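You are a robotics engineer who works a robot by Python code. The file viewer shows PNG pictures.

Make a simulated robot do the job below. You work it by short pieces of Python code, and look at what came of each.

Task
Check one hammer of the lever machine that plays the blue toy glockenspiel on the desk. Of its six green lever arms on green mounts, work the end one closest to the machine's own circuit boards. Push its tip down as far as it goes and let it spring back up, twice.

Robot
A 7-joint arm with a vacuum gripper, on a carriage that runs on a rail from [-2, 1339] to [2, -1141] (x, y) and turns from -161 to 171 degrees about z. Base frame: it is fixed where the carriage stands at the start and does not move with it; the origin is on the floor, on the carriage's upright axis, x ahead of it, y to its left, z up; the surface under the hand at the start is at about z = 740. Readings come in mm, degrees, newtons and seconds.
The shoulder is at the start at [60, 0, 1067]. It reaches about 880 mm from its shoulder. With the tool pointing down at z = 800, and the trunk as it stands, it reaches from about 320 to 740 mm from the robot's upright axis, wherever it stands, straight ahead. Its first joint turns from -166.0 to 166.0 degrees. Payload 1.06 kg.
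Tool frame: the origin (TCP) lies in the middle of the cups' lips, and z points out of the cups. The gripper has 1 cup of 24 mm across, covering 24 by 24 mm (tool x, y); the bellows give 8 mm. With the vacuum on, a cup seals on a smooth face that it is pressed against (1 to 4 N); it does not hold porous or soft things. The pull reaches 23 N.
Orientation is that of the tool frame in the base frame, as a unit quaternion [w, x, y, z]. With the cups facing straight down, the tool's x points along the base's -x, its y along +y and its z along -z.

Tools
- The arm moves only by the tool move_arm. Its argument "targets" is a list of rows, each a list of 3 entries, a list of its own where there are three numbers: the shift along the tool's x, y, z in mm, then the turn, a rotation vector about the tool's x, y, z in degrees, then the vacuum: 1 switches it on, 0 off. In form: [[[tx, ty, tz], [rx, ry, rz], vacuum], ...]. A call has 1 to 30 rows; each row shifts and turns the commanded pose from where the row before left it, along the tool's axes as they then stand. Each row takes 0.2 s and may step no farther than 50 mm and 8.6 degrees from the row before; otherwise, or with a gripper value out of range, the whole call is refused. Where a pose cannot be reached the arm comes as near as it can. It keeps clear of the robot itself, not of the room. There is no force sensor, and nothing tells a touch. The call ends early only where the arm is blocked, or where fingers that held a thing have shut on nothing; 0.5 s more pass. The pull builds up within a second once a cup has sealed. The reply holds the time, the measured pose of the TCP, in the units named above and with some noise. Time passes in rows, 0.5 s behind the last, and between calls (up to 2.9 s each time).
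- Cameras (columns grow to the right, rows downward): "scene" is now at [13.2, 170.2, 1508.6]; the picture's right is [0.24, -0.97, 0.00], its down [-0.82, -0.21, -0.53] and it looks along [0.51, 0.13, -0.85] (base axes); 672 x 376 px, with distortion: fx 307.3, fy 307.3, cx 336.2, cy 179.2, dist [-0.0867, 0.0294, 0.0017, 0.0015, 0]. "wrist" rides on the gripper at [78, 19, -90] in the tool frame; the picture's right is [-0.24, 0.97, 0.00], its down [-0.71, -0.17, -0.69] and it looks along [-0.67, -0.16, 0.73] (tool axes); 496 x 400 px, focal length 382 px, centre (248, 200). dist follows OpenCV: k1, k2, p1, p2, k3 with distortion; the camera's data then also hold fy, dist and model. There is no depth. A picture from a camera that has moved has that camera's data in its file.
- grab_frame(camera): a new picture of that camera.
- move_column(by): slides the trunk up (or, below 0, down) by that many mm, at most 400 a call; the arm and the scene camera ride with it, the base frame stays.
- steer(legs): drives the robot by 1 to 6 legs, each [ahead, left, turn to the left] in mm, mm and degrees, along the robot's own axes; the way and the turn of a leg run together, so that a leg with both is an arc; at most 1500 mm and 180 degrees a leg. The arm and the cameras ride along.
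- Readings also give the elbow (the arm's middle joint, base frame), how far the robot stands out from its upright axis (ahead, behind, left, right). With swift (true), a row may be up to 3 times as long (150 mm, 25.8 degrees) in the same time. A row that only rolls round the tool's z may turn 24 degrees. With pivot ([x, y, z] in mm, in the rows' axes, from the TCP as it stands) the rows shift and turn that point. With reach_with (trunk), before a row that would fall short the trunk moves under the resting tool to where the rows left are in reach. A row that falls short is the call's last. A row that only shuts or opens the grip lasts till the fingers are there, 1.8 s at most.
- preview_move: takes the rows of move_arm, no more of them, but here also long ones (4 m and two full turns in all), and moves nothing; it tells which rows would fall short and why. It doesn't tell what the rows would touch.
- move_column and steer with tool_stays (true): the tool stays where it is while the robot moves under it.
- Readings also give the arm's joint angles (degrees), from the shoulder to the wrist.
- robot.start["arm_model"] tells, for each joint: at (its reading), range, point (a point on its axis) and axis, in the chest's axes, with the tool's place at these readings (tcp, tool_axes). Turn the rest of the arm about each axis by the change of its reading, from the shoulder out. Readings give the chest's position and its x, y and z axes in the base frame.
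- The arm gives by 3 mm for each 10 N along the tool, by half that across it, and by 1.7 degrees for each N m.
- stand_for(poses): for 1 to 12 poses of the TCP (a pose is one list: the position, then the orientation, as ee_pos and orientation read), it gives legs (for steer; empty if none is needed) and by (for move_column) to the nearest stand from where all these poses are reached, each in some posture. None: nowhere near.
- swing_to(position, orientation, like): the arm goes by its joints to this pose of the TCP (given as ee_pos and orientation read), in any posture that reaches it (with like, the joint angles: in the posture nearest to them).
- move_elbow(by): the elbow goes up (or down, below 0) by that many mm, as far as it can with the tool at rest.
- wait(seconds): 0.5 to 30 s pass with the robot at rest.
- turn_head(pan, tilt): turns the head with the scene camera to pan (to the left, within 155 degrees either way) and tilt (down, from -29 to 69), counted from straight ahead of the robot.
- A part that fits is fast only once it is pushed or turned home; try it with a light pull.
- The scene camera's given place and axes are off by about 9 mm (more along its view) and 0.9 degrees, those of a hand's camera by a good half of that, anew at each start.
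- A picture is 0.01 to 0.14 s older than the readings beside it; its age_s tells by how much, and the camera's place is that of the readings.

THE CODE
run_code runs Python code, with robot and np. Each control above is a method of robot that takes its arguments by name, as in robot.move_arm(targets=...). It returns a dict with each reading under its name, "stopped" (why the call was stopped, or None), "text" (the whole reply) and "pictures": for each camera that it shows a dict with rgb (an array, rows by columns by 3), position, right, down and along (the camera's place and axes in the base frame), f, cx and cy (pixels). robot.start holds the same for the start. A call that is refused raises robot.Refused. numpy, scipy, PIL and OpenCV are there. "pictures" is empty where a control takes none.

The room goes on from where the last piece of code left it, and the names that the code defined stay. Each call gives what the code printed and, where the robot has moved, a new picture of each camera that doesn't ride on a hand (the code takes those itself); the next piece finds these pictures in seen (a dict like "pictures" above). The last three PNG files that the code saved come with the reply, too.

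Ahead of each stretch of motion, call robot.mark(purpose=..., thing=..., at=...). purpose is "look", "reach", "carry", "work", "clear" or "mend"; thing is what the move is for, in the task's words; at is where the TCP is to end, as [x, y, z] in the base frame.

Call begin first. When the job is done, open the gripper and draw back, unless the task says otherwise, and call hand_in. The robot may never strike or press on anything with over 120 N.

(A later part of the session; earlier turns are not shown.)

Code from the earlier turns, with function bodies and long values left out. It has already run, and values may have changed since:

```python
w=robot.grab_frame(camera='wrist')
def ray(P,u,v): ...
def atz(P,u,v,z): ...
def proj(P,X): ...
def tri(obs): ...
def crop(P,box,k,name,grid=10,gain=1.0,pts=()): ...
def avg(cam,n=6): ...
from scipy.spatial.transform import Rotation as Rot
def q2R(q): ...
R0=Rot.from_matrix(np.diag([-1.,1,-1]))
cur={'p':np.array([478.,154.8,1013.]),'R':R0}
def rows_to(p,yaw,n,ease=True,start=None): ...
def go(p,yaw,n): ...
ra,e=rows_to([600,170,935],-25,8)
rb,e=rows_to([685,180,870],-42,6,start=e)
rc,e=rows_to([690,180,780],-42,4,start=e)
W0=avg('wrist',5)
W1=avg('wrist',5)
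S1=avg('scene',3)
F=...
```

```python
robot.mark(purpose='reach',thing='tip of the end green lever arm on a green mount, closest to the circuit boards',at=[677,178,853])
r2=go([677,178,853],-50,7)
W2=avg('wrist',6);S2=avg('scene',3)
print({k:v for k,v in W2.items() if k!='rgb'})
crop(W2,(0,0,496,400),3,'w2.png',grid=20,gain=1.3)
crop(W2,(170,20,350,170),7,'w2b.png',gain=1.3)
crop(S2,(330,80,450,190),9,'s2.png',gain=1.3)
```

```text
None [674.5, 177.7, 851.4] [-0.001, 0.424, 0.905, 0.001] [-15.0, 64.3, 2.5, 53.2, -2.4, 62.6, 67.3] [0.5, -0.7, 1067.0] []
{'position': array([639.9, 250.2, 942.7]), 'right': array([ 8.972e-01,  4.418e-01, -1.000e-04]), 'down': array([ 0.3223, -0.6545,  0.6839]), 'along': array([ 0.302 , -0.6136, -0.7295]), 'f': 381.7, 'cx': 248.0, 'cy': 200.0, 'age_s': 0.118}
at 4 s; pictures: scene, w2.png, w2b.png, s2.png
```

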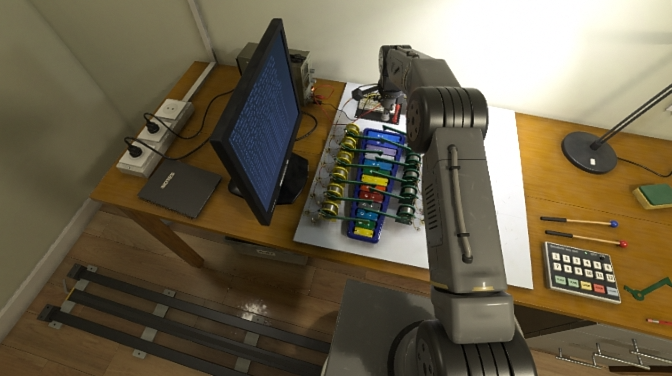

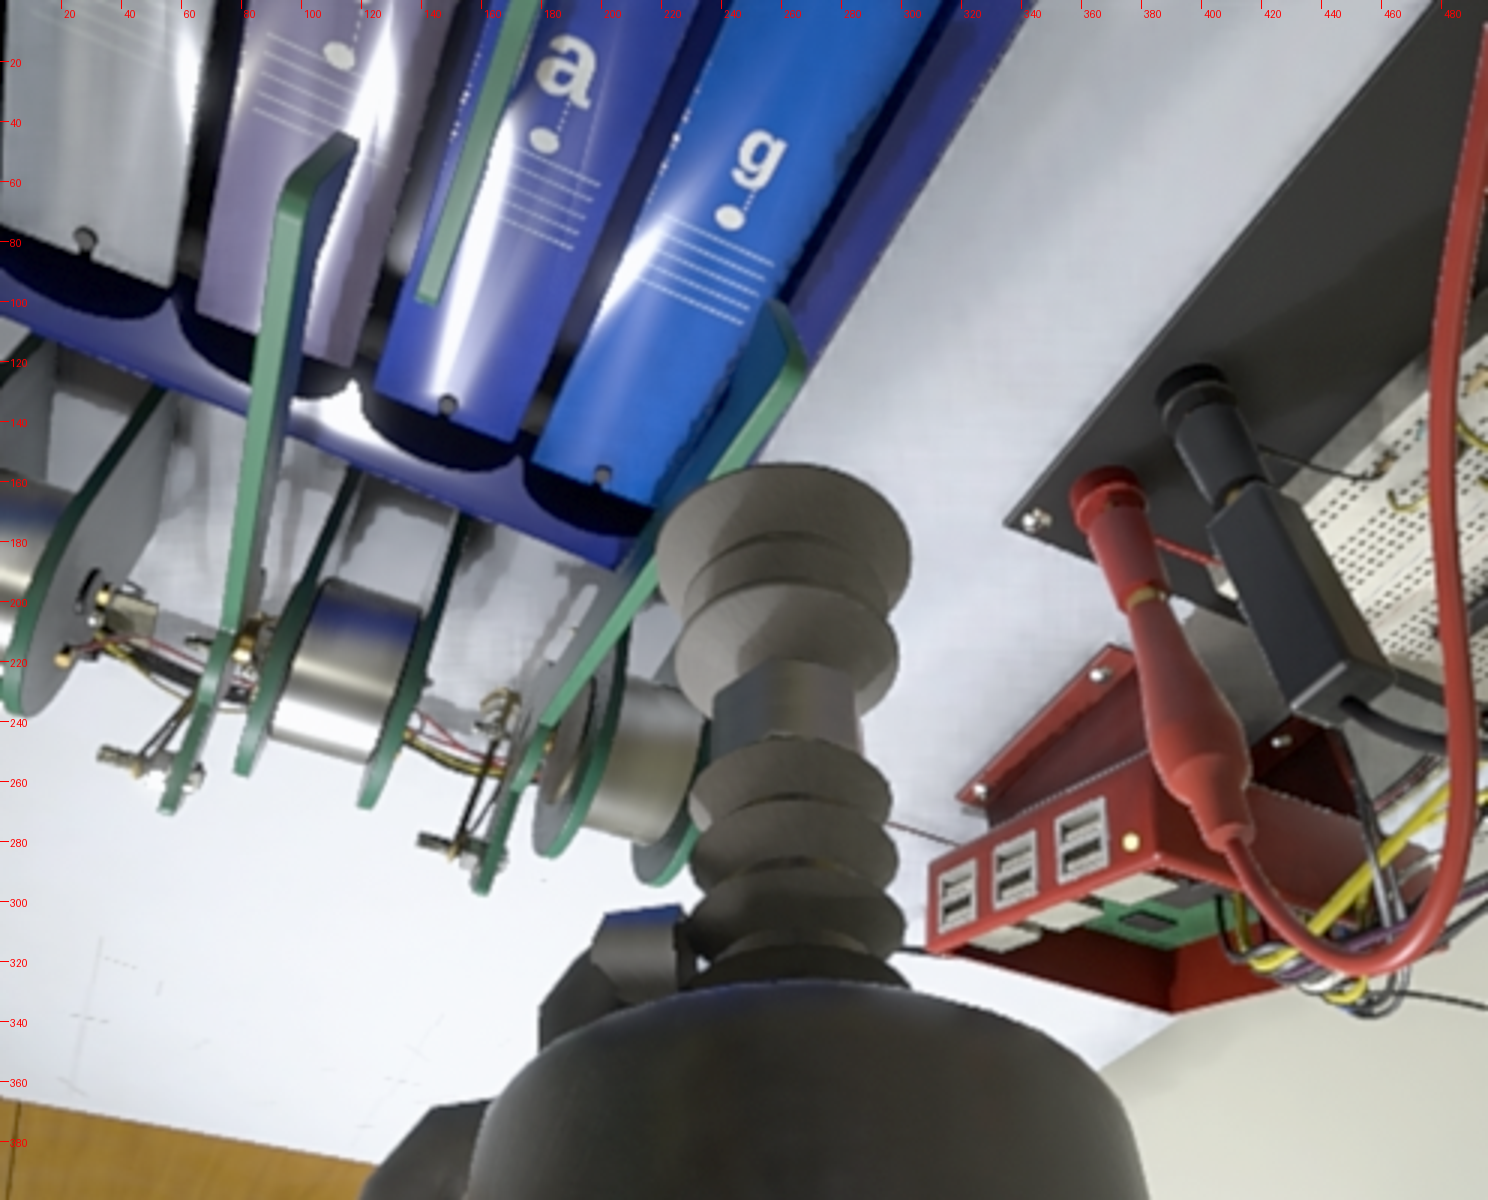

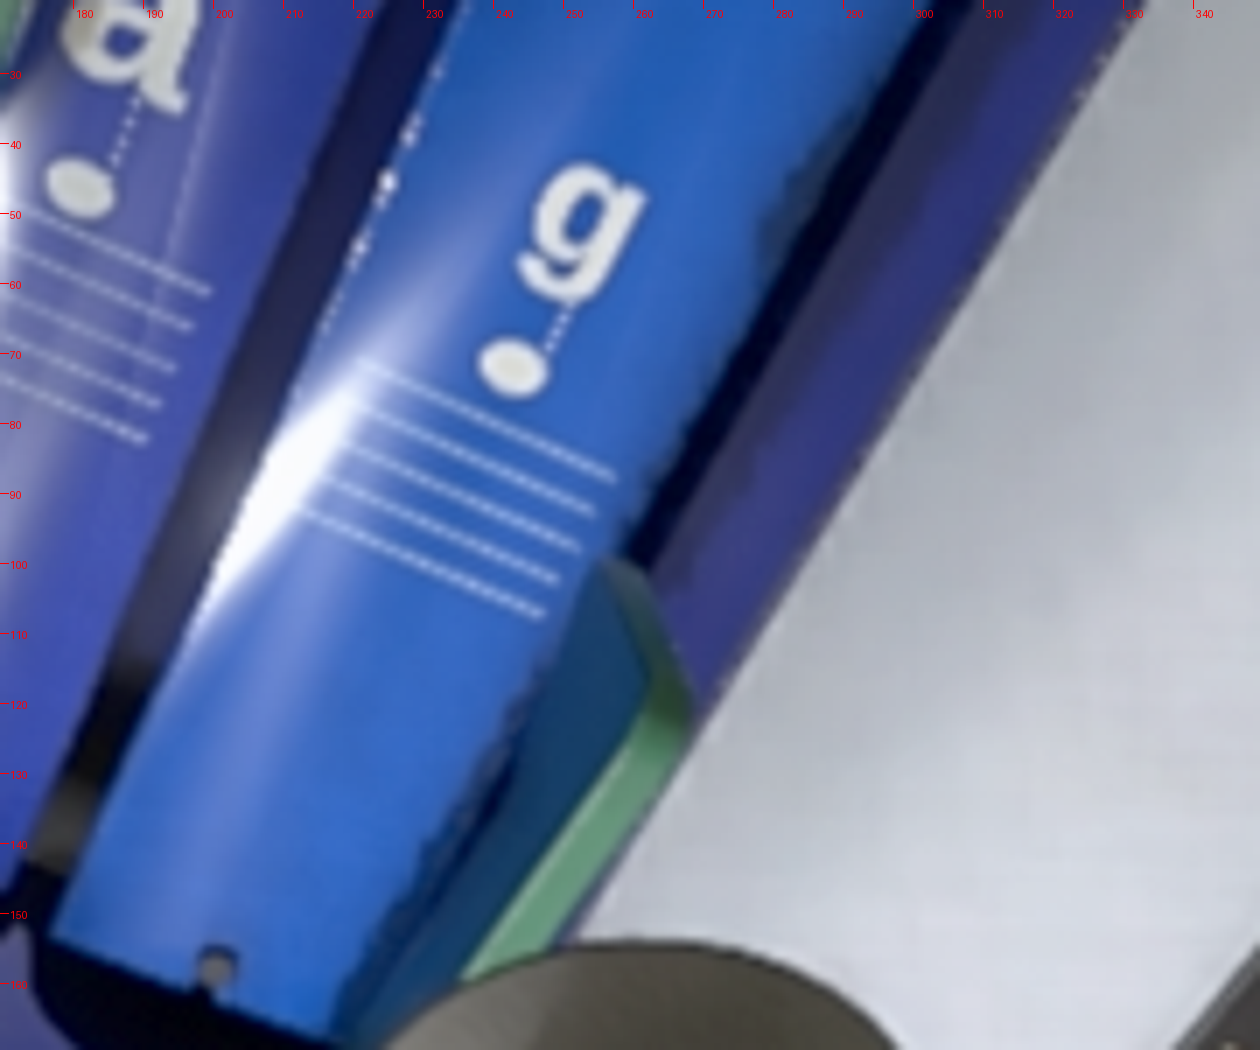

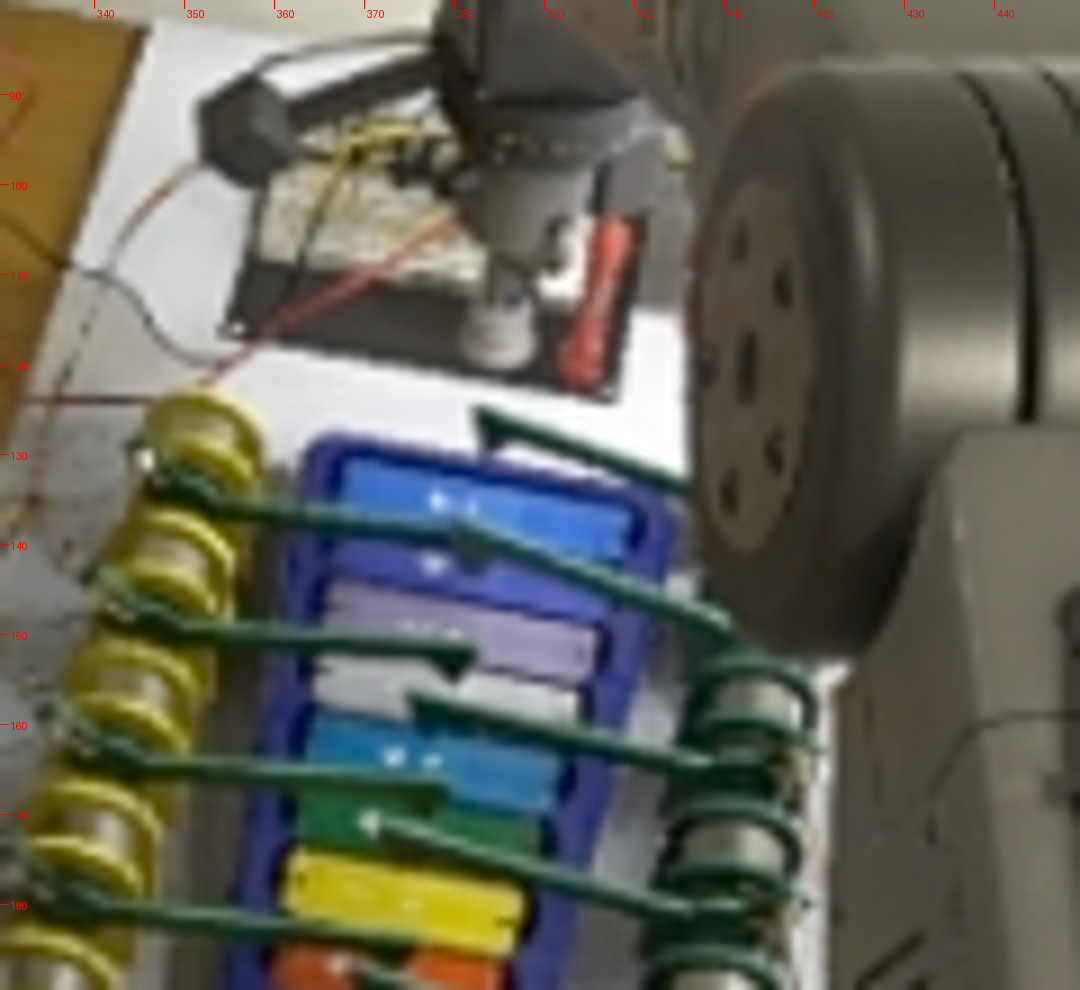

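```python
from scipy.optimize import least_squares
OB={
'gdot':[(314,168.1),(325.2,94.3),(242.9,71.9)],
'bdot':[(304.2,124.6),(274.5,30.6),(112.7,18)],
'gO':[(324.2,166.2),(339.8,85.0),(252.8,50.3)],
'gpin':[None,(265.4,133.8),(200.3,157.7)],
'gpin2':[(353.6,161),(381.9,57),None],
'apin':[None,(244.1,105.5),(148.8,134.2)],
'bpin':[(259.7,133.9),(219.7,73.3),None],
'cpin':[(255.5,108.8),(192.3,37.7),(28,79.2)],
'apex':[(315.7,184),(333.5,114.7),(255.3,98.7)],
'tip':[(324.3,199.3),(347,132),(264.3,122)],
'tip2':[(317,158.8),(295.3,67),(97.5,64)],
'ytip':[None,(279.3,89),(142,100)],
'knee':[None,None,(182,240.5)],
'knee2':[(215,162),(173,136.5),(77,209)],
'tail':[(204.5,219),(197,218.5),(160,296)],
'tail2':[(184.5,178.5),(139.5,174),(55,269.5)],
'bbcorner':[None,(326,175.5),(334,173.5)],
'bbscrew':[None,(333.2,178.2),(345,173)],
'led':[None,(332,253.6),(376.5,280.2)],
'rscrew':[None,(326.5,218.3),(366.7,224.2)],
'redgold':[(301,235.6),(356.8,201),(381.5,198)],
}
Ws=[W0,W1,W2]
def adj(P,x):
    C=np.array([P['right'],P['down'],P['along']]).T
    U,_,Vt=np.linalg.svd(C);C=U@Vt
    C2=C@Rot.from_rotvec(np.radians(x[3:6])).as_matrix()
    Q=dict(P);Q.update(position=P['position']+C@x[:3],right=C2[:,0],down=C2[:,1],along=C2[:,2]);return Q
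def jig(P,e):
    Rj=Rot.from_rotvec(np.radians(e[3:]));Q=dict(P)
    Q.update(position=P['position']+e[:3],right=Rj.apply(P['right']),down=Rj.apply(P['down']),along=Rj.apply(P['along']));return Q
# nominal camera in tool frame
Rs=q2R(robot.start['orientation'])
TC={'position':R0.inv().apply(W0['position']-np.array([478,154.8,1013.1])),'right':R0.inv().apply(W0['right']),'down':R0.inv().apply(W0['down']),'along':R0.inv().apply(W0['along']),'f':381.7,'cx':248.,'cy':200.}
print(TC)
lip=[(218,186),(303.2,185.5),(261,153.7),(236,159.4),(285.8,157.8),(297.8,169.5),(224.5,169.5),(249,155)]
names=[k for k,v in OB.items() if sum(a is not None for a in v)>1]
X0=np.array([tri([(P,*a) for P,a in zip(Ws,OB[k]) if a])[0] for k in names])
def res(v,rfix=None):
    x=v[:6];r=v[6] if rfix is None else rfix;E=v[7:25].reshape(3,6);X=v[25:].reshape(-1,3)
    Qs=[jig(adj(P,x),e) for P,e in zip(Ws,E)];out=[]
    for k,Xk in zip(names,X):
        sg=0.4 if ('dot' in k or 'pin' in k or k=='led') else 1.0
        for Q,a in zip(Qs,OB[k]):
            if a: out+=list((proj(Q,Xk)-np.array(a)-.5)/sg)
    T=adj(TC,x)
    for u,vv in lip: out.append((np.linalg.norm(atz(T,u+.5,vv+.5,0)[:2])-r)/0.15)
    out+=list(x/np.array([3.5,3.5,6,.4,.4,.4]));out+=list((E/np.array([.3,.3,.3,.07,.07,.07])).ravel());out.append((v[6]-12.5)/1.5)
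    return np.array(out)
for rf in (12,None):
    sol=least_squares(res,np.r_[np.zeros(6),12.5,np.zeros(18),X0.ravel()],kwargs={'rfix':rf})
    sd=np.sqrt(np.diag(np.linalg.inv(sol.jac.T@sol.jac)))
    print('rfix',rf,'cost',sol.cost,sol.x[:7].round(2),sd[:7].round(2))
    for k,a,b,c in zip(names,sol.x[25:].reshape(-1,3),X0,sd[25:].reshape(-1,3)): print('  ',k,a.round(1),b,c.round(1))
XC=sol.x[:6]
```

```text
{'position': array([ 77.9,  19.7, -90.3]), 'right': array([-2.352e-01,  9.719e-01, -5.000e-04]), 'down': array([-0.7079, -0.1716, -0.6851]), 'along': array([-0.666 , -0.1608,  0.7284]), 'f': 381.7, 'cx': 248.0, 'cy': 200.0}
rfix 12 cost 10.929417157691027 [-3.8   0.25 12.56  0.12 -0.44  0.14 12.5 ] [0.33 0.32 0.84 0.17 0.17 0.34 1.5 ]
   gdot [669.3 174.6 775.6] [670.3 182.5 776.7] [0.6 0.7 1.4]
   bdot [613.9 172.2 775.7] [612.7 179.7 777.1] [0.6 0.7 1.1]
   gO [668.7 185.5 777.1] [669.8 193.7 777.4] [0.8 0.8 1.9]
   gpin [669.2 123.9 776.1] [670.3 130.  778.5] [0.6 0.9 1.4]
   gpin2 [668.1 215.6 777.8] [668.6 225.5 778.1] [1.5 0.7 2.7]
   apin [641.5 126.2 776.1] [641.7 132.2 778.4] [0.5 0.9 1.3]
   bpin [613.5 128.5 776.1] [611.9 135.4 777.8] [0.8 0.9 1.7]
   cpin [586.  130.5 775.7] [584.  136.7 777.9] [0.6 0.8 1. ]
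   apex [675.4 174.  793.6] [676.7 181.7 795.3] [0.8 0.9 1.8]
   tip [676.2 178.8 817.5] [677.2 186.8 820.4] [0.7 0.8 1.5]
   tip2 [620.6 177.8 823.3] [619.4 185.4 826.3] [0.5 0.7 1.1]
   ytip [634.8 159.1 802.4] [634.5 165.9 805.3] [0.6 0.9 1.5]
   knee2 [621.1  81.4 796.4] [620.3  86.8 799.8] [0.6 1.1 1.3]
   tail [676.1  53.9 815.5] [676.8  59.3 819.9] [0.8 1.3 1.4]
   tail2 [620.6  52.8 814.9] [619.9  57.4 818.6] [0.7 1.1 1.3]
   bbcorner [751.7 130.2 751. ] [755.4 137.3 752.9] [2.3 1.9 3.6]
   bbscrew [756.6 134.4 752.7] [760.6 141.6 754.7] [2.4 1.9 3.7]
   led [788.5 105.7 802.8] [791.4 113.5 808.5] [1.5 1.3 1.7]
   rscrew [796.7 103.7 752.9] [800.9 111.  756.5] [3.3 2.5 3.9]
   redgold [765.7 146.  782.1] [769.3 153.9 784.7] [1.9 1.3 2.5]
rfix None cost 9.867804168194638 [-4.520e+00  1.600e-01  7.810e+00  1.000e-02 -1.400e-01  9.000e-02
  1.256e+01] [0.6  0.34 3.27 0.19 0.26 0.34 0.37]
   gdot [668.2 176.8 778. ] [670.3 182.5 776.7] [0.9 1.6 2.1]
   bdot [612.5 174.2 778. ] [612.7 179.7 777.1] [1.1 1.5 1.8]
   gO [667.6 187.7 779.5] [669.8 193.7 777.4] [1.1 1.7 2.5]
   gpin [668.3 125.8 778.5] [670.3 130.  778.5] [0.8 1.6 2.1]
   gpin2 [666.9 218.1 780.3] [668.6 225.5 778.1] [1.8 1.8 3.2]
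   apin [640.4 128.  778.4] [641.7 132.2 778.4] [0.9 1.5 2. ]
   bpin [612.2 130.2 778.3] [611.9 135.4 777.8] [1.2 1.4 2.2]
   cpin [584.6 132.1 777.9] [584.  136.7 777.9] [1.1 1.3 1.8]
   apex [674.3 176.2 796.1] [676.7 181.7 795.3] [1.1 1.7 2.4]
   tip [675.1 180.9 820. ] [677.2 186.8 820.4] [1.1 1.7 2.3]
   tip2 [619.  179.8 825.8] [619.4 185.4 826.3] [1.2 1.5 2. ]
   ytip [633.4 161.  804.9] [634.5 165.9 805.3] [1.1 1.6 2.2]
   knee2 [620.   82.9 798.8] [620.3  86.8 799.8] [1.  1.4 2.1]
   tail [675.3  55.4 818.2] [676.8  59.3 819.9] [1.  1.6 2.3]
   tail2 [619.5  54.1 817.4] [619.9  57.4 818.6] [1.  1.4 2.1]
   bbcorner [751.4 132.6 753.7] [755.4 137.3 752.9] [2.3 2.4 4. ]
   bbscrew [756.3 136.7 755.4] [760.6 141.6 754.7] [2.4 2.5 4.1]
   led [788.4 107.9 805.8] [791.4 113.5 808.5] [1.5 2.  2.6]
   rscrew [796.7 106.1 755.8] [800.9 111.  756.5] [3.3 3.  4.3]
   redgold [765.4 148.4 784.8] [769.3 153.9 784.7] [2.  2.1 3.1]
at 4 s; pictures: none, as the robot has not moved
```

```python
robot.mark(purpose='work',thing='tip of the end green lever arm: push down as far as it goes (first time)',at=[677,173,798])
r3=go([677,173,798],-50,9)
W3=avg('wrist',6)
print({k:v for k,v in W3.items() if k!='rgb'})
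XS=dict(zip(names,sol.x[25:].reshape(-1,3)))
Q3=adj(W3,XC)
pts=[proj(Q3,XS[k]) for k in ('gdot','gpin','apin','tail','tail2','knee2','ytip','tip2')]
crop(W3,(0,0,496,400),3,'w3.png',grid=20,gain=1.3,pts=pts)
crop(W3,(170,70,350,240),7,'w3b.png',gain=1.3,pts=pts)
```

```text
None [677.2, 174.0, 797.8] [-0.001, 0.424, 0.906, 0.0] [-14.7, 70.2, 2.2, 51.1, -2.3, 58.8, 66.7] [0.3, -0.6, 1067.1] []
{'position': array([641.2, 245.2, 887.8]), 'right': array([ 8.959e-01,  4.441e-01, -1.000e-04]), 'down': array([ 0.324 , -0.6534,  0.6842]), 'along': array([ 0.3038, -0.613 , -0.7293]), 'f': 381.7, 'cx': 248.0, 'cy': 200.0, 'age_s': 0.112}
at 6 s; pictures: scene, w3.png, w3b.png
```

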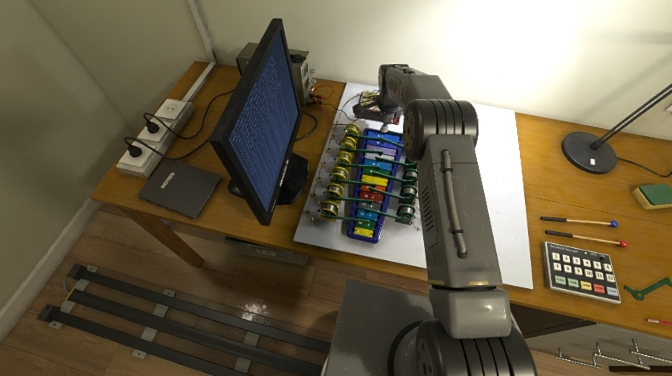

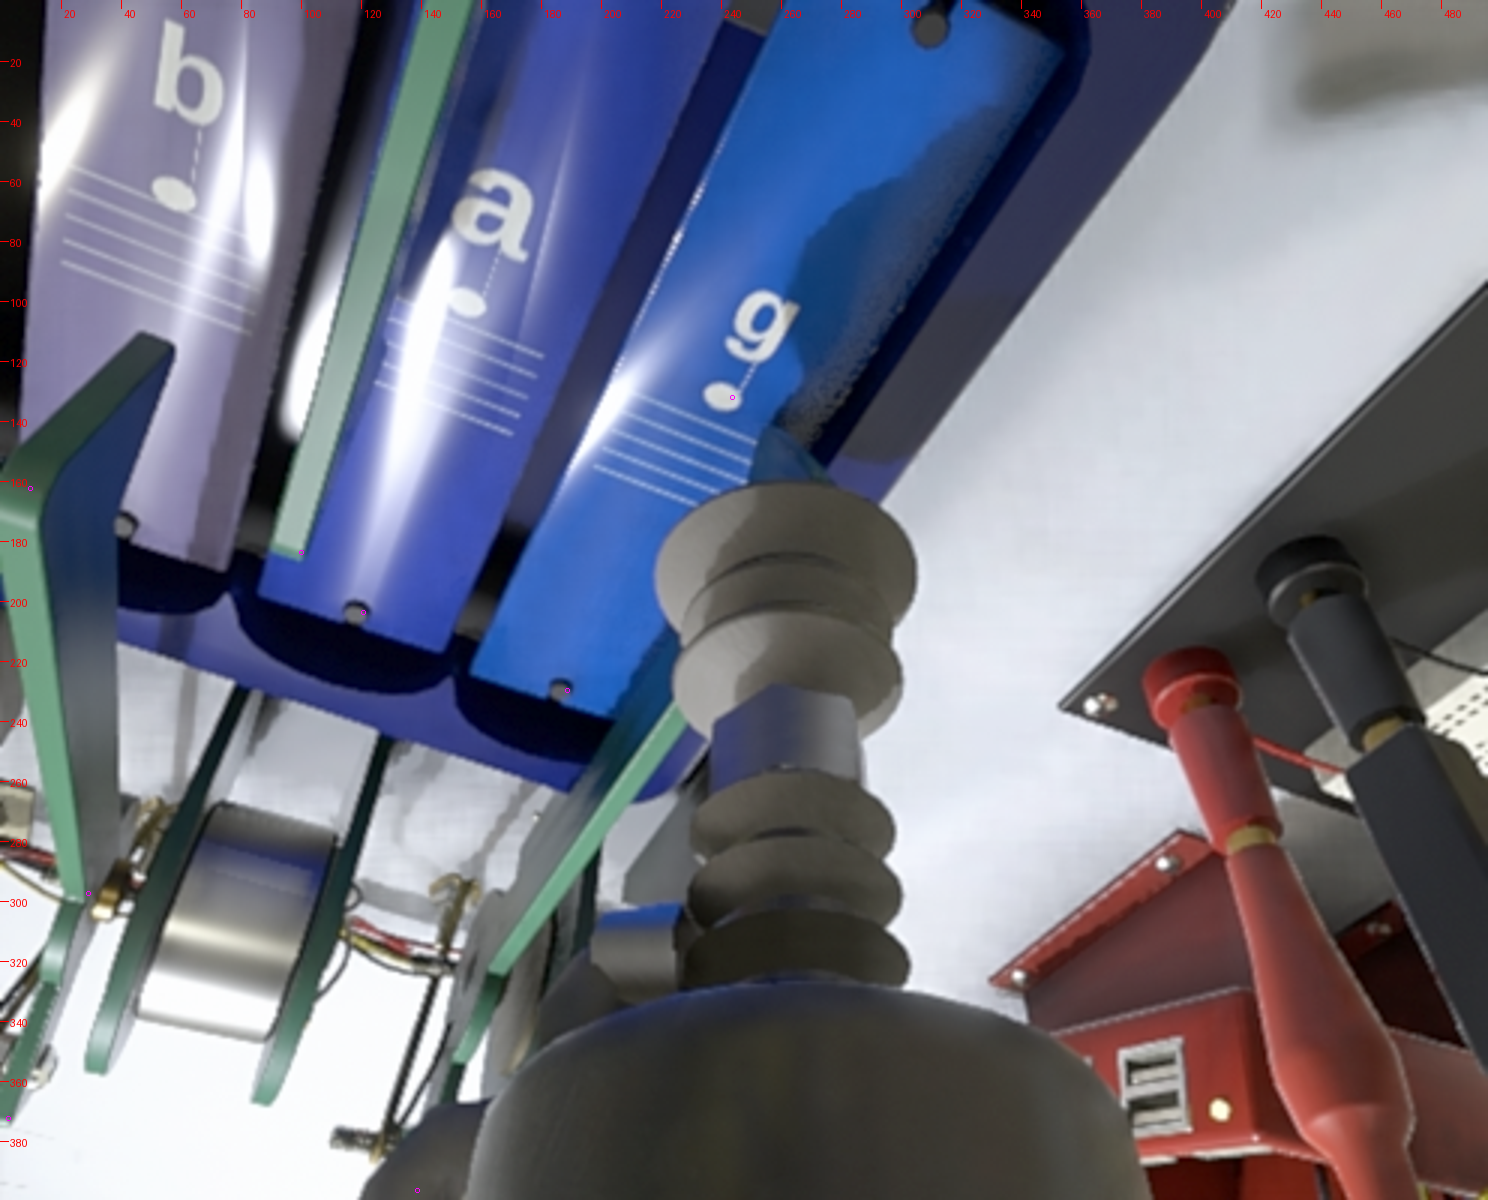

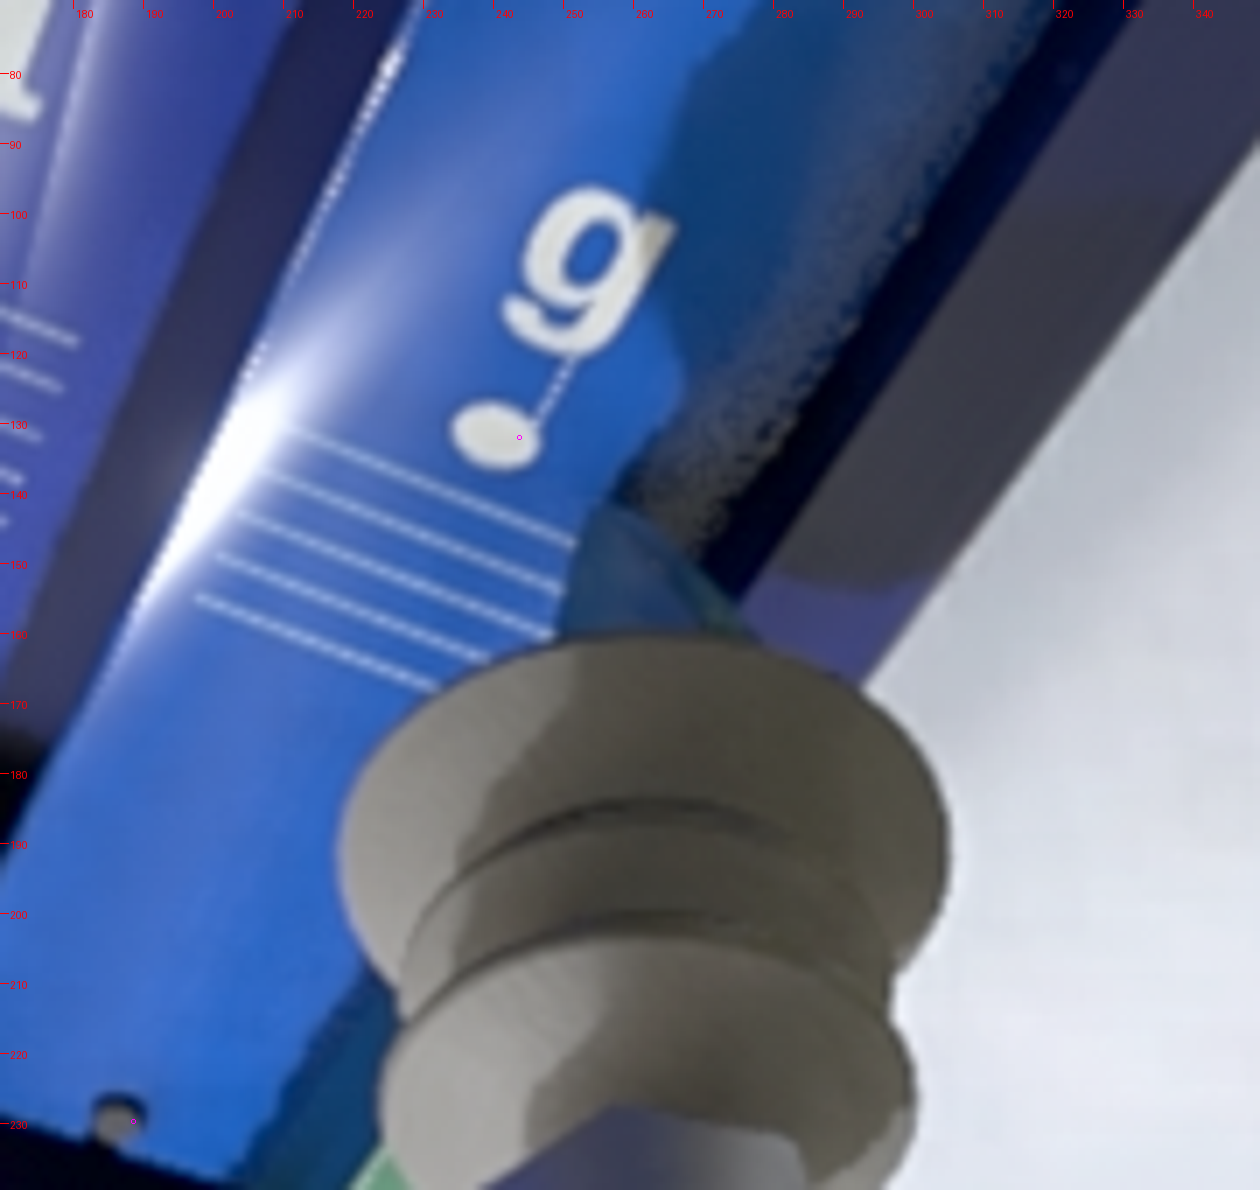

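```python
O3={'gdot':(240.3,131.6),'bdot':(57.3,64),'gO':(253.2,106),'gpin':(186.5,229.6),'gpin2':(309.7,9.2),'apin':(118.3,203.7),'bpin':(41,174.3),'ytip':(95.5,184.5),'knee2':(24,299),'bbcorner':(352.7,234.7),'bbscrew':(366,234.3),'led':(406.3,369.5),'rscrew':(388.7,287),'redgold':(417,279)}
for k in OB: OB[k]=OB[k][:3]+[O3.get(k)]
Ws=[W0,W1,W2,W3]
def res(v):
    x=v[:6];r=v[6];E=v[7:31].reshape(4,6);X=v[31:].reshape(-1,3)
    Qs=[jig(adj(P,x),e) for P,e in zip(Ws,E)];out=[]
    for k,Xk in zip(names,X):
        sg=0.4 if ('dot' in k or 'pin' in k or k=='led') else 1.0
        for Q,a in zip(Qs,OB[k]):
            if a: out+=list((proj(Q,Xk)-np.array(a)-.5)/sg)
    T=adj(TC,x)
    for u,vv in lip: out.append((np.linalg.norm(atz(T,u+.5,vv+.5,0)[:2])-r)/0.15)
    out+=list(x/np.array([3.5,3.5,6,.4,.4,.4]));out+=list((E/np.array([.3,.3,.3,.07,.07,.07])).ravel());out.append((v[6]-12.5)/1.5)
    return np.array(out)
sol=least_squares(res,np.r_[np.zeros(6),12.5,np.zeros(24),X0.ravel()])
print(sol.cost,sol.x[:7].round(2),sol.x[7:31].reshape(4,6).round(2))
XC=sol.x[:6];XS=dict(zip(names,sol.x[31:].reshape(-1,3)))
for k in ('gdot','gO','gpin','gpin2','apex','tip','knee2'):print(k,XS[k].round(1))
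Q3=jig(adj(W3,XC),sol.x[25:31])
for dz in (-2,-1,0,1,2,4): print(dz,atz(Q3,255.5,141.8,XS['gdot'][2]+dz).round(1))
piv=np.array([XS['knee2'][1]-11,XS['knee2'][2]-6]);a=XS['apex'][1:]-piv
for th in (6,8,9,10,11,12):
    c,s_=np.cos(np.radians(th)),np.sin(np.radians(th));p=piv+np.array([c*a[0]+s_*a[1],-s_*a[0]+c*a[1]])
    print(th,p.round(1),(proj(Q3,[XS['apex'][0],*p])-.5).round(1))
T=adj(TC,XC)
def squeeze(vtop):
    from scipy.optimize import brentq
    return brentq(lambda c:np.linalg.norm(atz(T,261.5,vtop+.5,-c)[:2])-sol.x[6],-2,9)
print('squeeze',squeeze(153.7),squeeze(160))
crop(W3,(235,120,290,170),18,'w3c.png',gain=1.8,grid=5)
```

```text
17.307050134909108 [-4.16  0.2   8.77  0.04 -0.3  -0.08 12.45] [[-0.02 -0.03 -0.08 -0.01  0.03  0.  ]
 [ 0.11  0.05  0.19 -0.01 -0.06 -0.01]
 [-0.25 -0.15 -0.06 -0.    0.06  0.  ]
 [ 0.16  0.12 -0.06  0.02 -0.03  0.01]]
gdot [667.9 175.9 777.3]
gO [667.1 186.9 779.1]
gpin [668.2 124.9 777.8]
gpin2 [667.6 217.1 778.3]
apex [674.2 175.4 795.3]
tip [675.1 180.1 819.2]
knee2 [619.5  82.7 799.6]
-2 [674.4 173.5 775.3]
-1 [674.1 174.1 776.3]
0 [673.8 174.7 777.3]
1 [673.4 175.3 778.3]
2 [673.1 175.9 779.3]
4 [672.5 177.2 781.3]
6 [175.  784.5] [256.9 154.3]
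8 [174.6 780.9] [256.2 148.5]
9 [174.4 779.1] [255.8 145.8]
10 [174.1 777.3] [255.4 143.2]
11 [173.8 775.5] [254.9 140.8]
12 [173.5 773.7] [254.4 138.5]
squeeze 0.19879865137659553 2.9978694109999275
at 6 s; pictures: w3c.png
```

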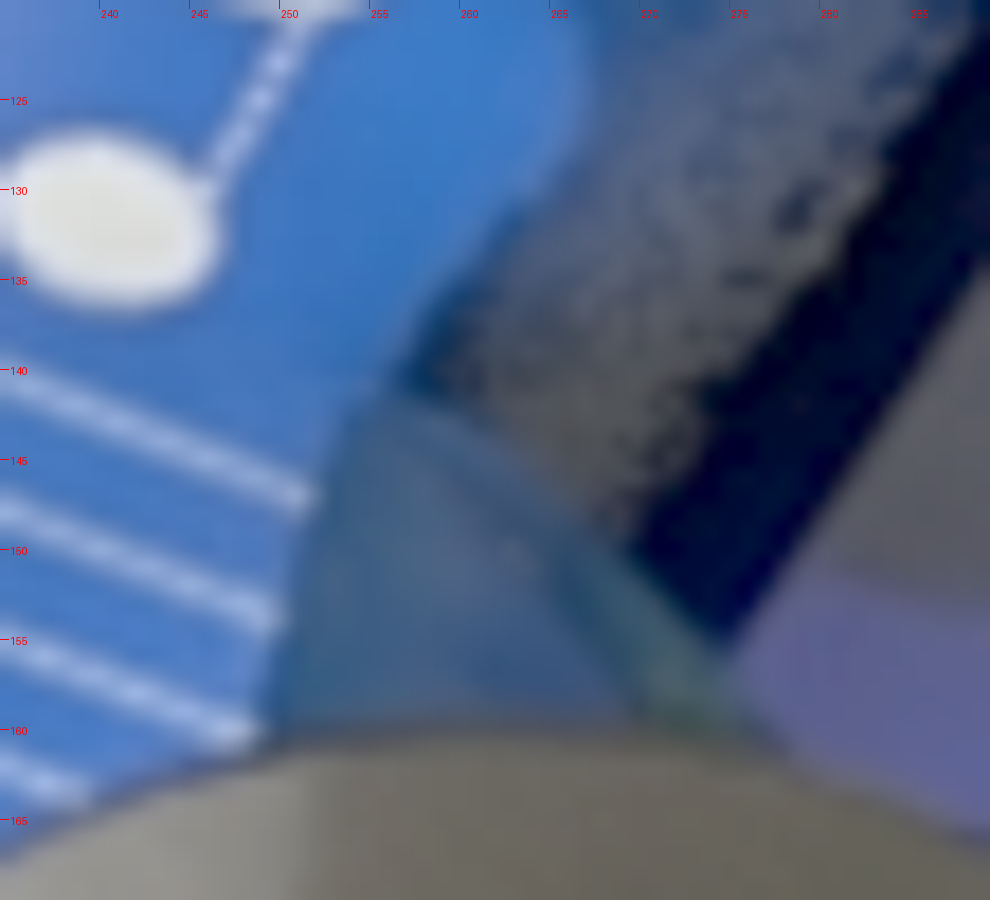

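```python
robot.mark(purpose='work',thing='tip of the end green lever arm: push down as far as it goes (first time)',at=[677,173,796])
r4=go([677,173,796],-50,1)
W4=avg('wrist',6)
print({k:v for k,v in W4.items() if k!='rgb'})
crop(W4,(170,70,350,240),7,'w4b.png',gain=1.3)
crop(W4,(235,120,290,170),18,'w4c.png',gain=1.8,grid=5)
```

```text
None [677.9, 172.8, 796.0] [0.0, 0.424, 0.906, 0.001] [-14.7, 70.6, 2.2, 50.5, -2.3, 58.9, 66.7] [0.4, -0.7, 1067.0] []
{'position': array([642.9, 244.9, 887.8]), 'right': array([8.967e-01, 4.426e-01, 1.000e-04]), 'down': array([ 0.323 , -0.6543,  0.6837]), 'along': array([ 0.3027, -0.6132, -0.7296]), 'f': 381.7, 'cx': 248.0, 'cy': 200.0, 'age_s': 0.11}
at 6 s; pictures: scene, w4b.png, w4c.png
```

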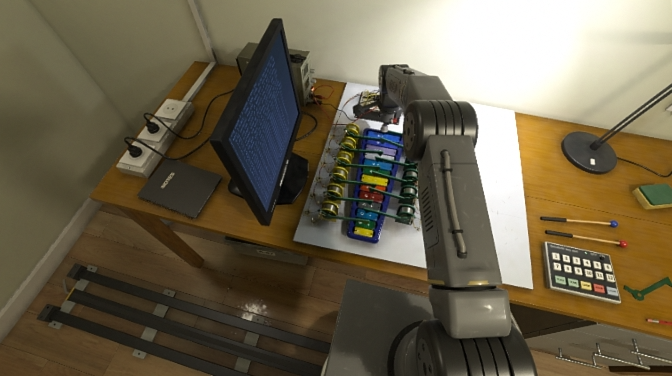

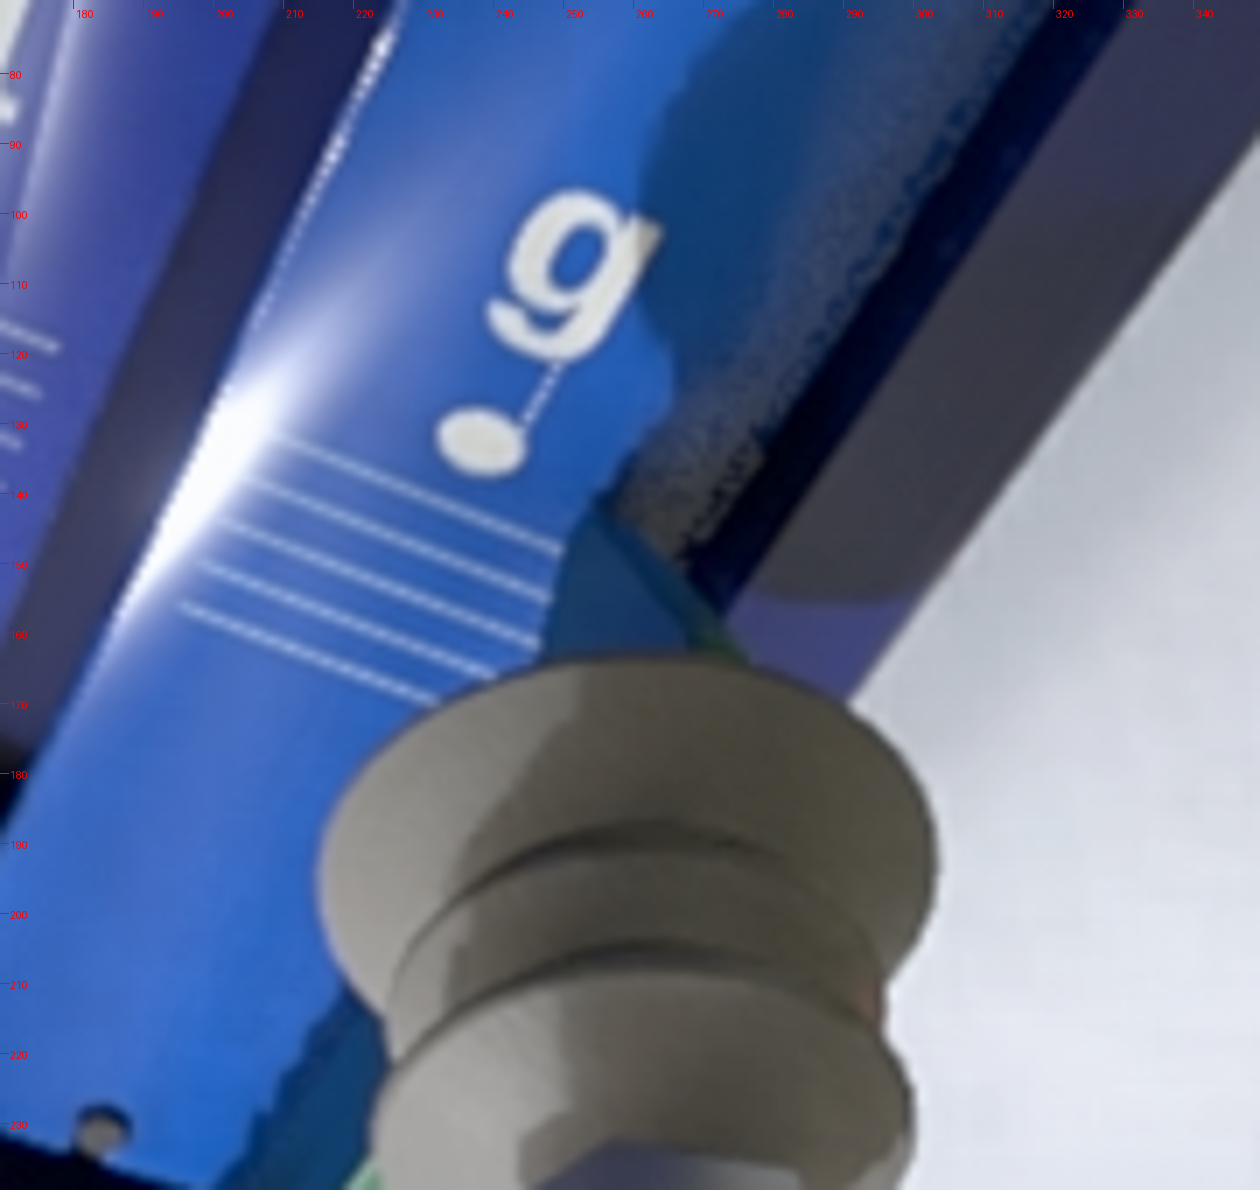

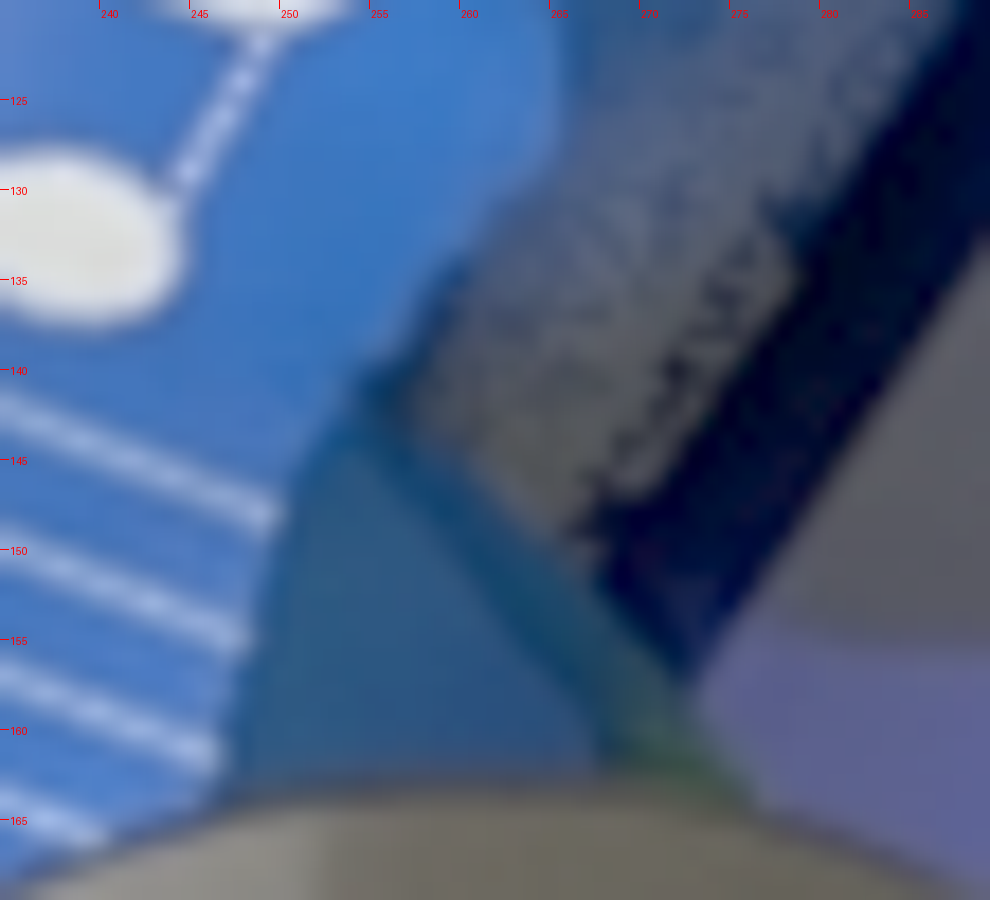

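```python
robot.mark(purpose='work',thing='tip of the end green lever arm: let it spring back up (first time)',at=[677,173,838])
r5=go([677,173,838],-50,4)
W5=avg('wrist',6);S5=avg('scene',3)
Q5=adj(W5,XC)
pts=[proj(Q5,XS[k])-.5 for k in ('gdot','gpin','apin','tail','tail2','knee2','ytip','tip2','tip','apex')]
crop(W5,(0,0,496,400),3,'w5.png',grid=20,gain=1.3,pts=pts)
crop(S5,(330,80,450,190),9,'s5.png',gain=1.3)
```

```text
None [675.8, 172.6, 836.4] [-0.001, 0.424, 0.906, 0.0] [-14.5, 65.8, 2.1, 52.9, -2.1, 61.4, 66.5] [0.6, -0.7, 1067.0] []
at 8 s; pictures: scene, w5.png, s5.png
```

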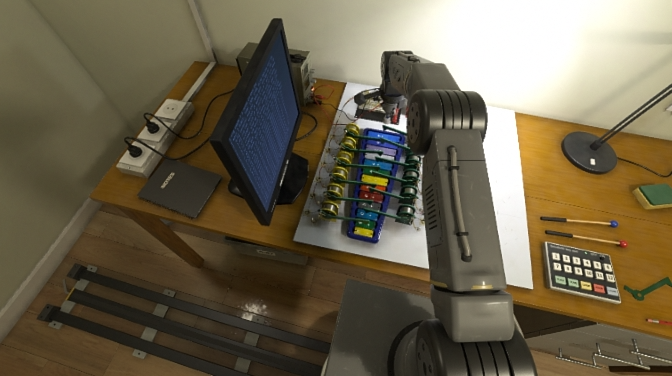

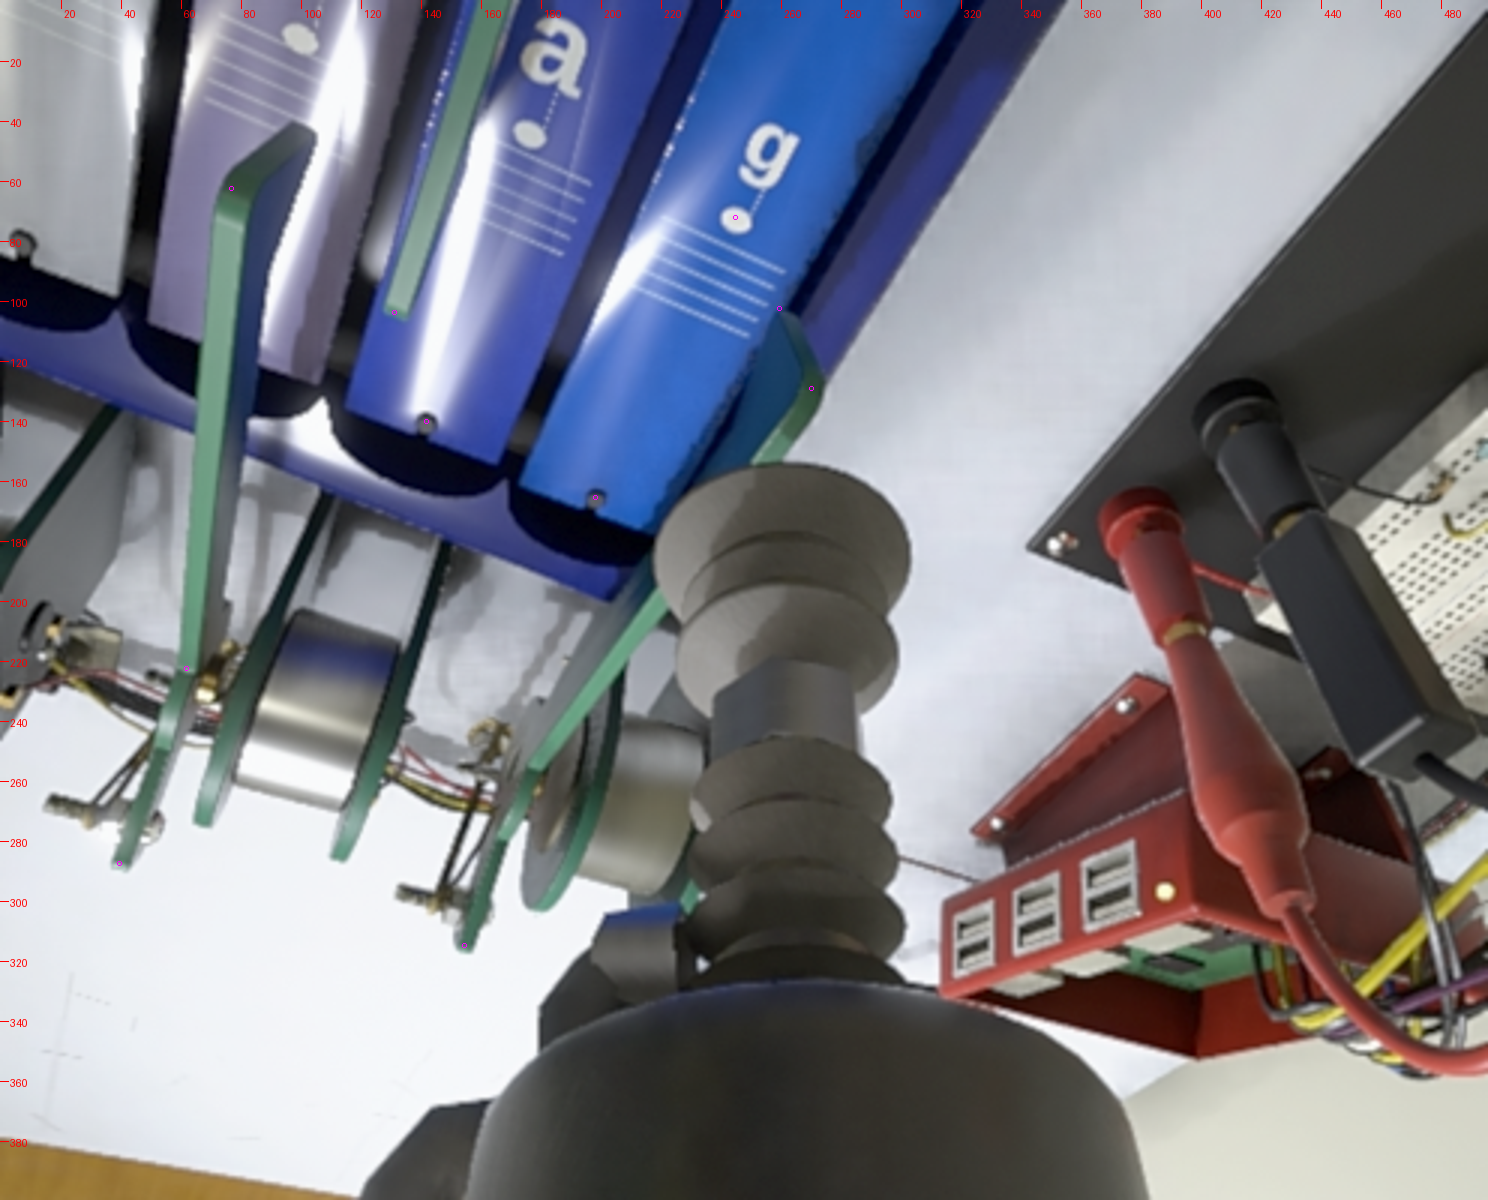

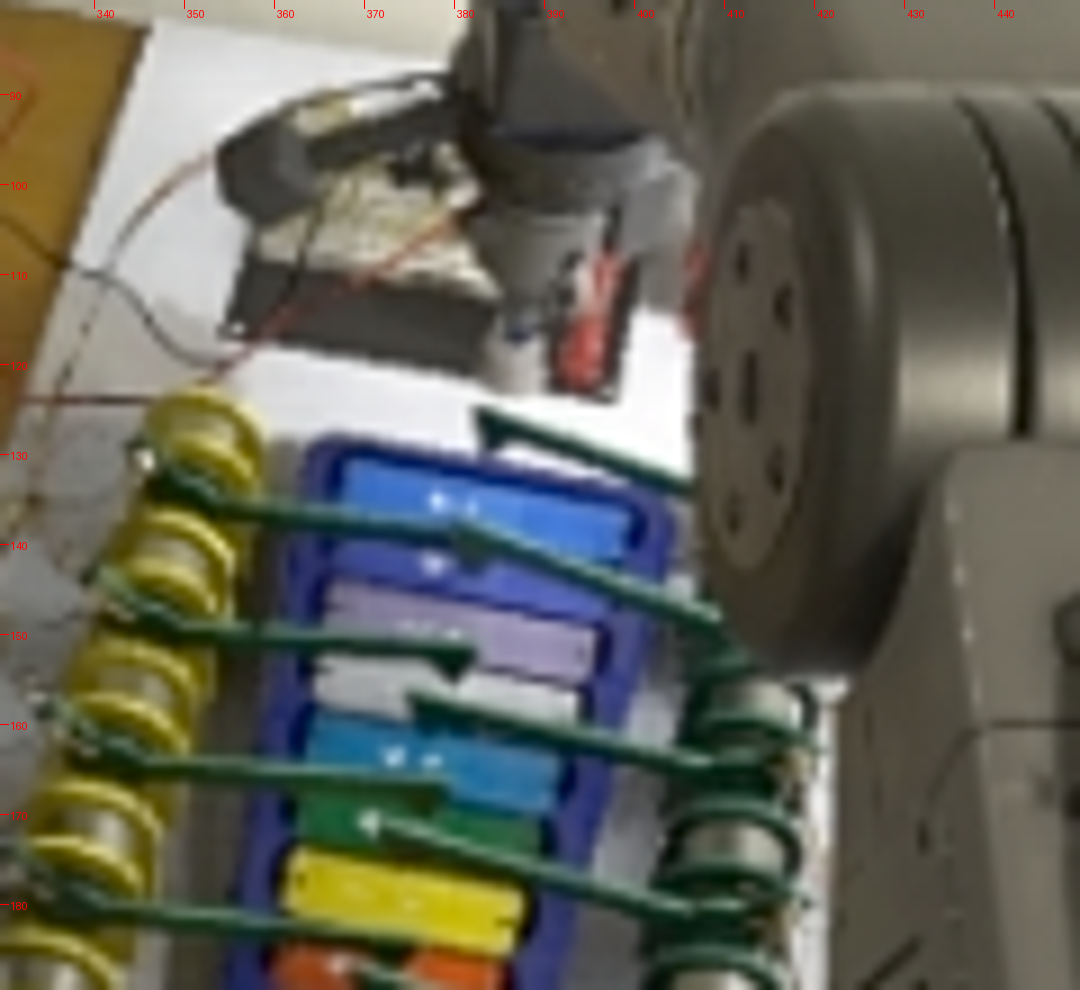

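```python
robot.mark(purpose='work',thing='tip of the end green lever arm: push down as far as it goes (second time)',at=[677,173,796])
r6=go([677,173,796],-50,7)
W6=avg('wrist',4)
crop(W6,(170,70,350,240),7,'w6b.png',gain=1.3)
```

```text
None [675.4, 177.5, 795.5] [0.0, 0.422, 0.906, 0.0] [-15.1, 70.4, 1.9, 50.9, -2.0, 58.8, 66.8] [0.3, 0.6, 1068.3] []
at 9 s; pictures: scene, w6b.png
```

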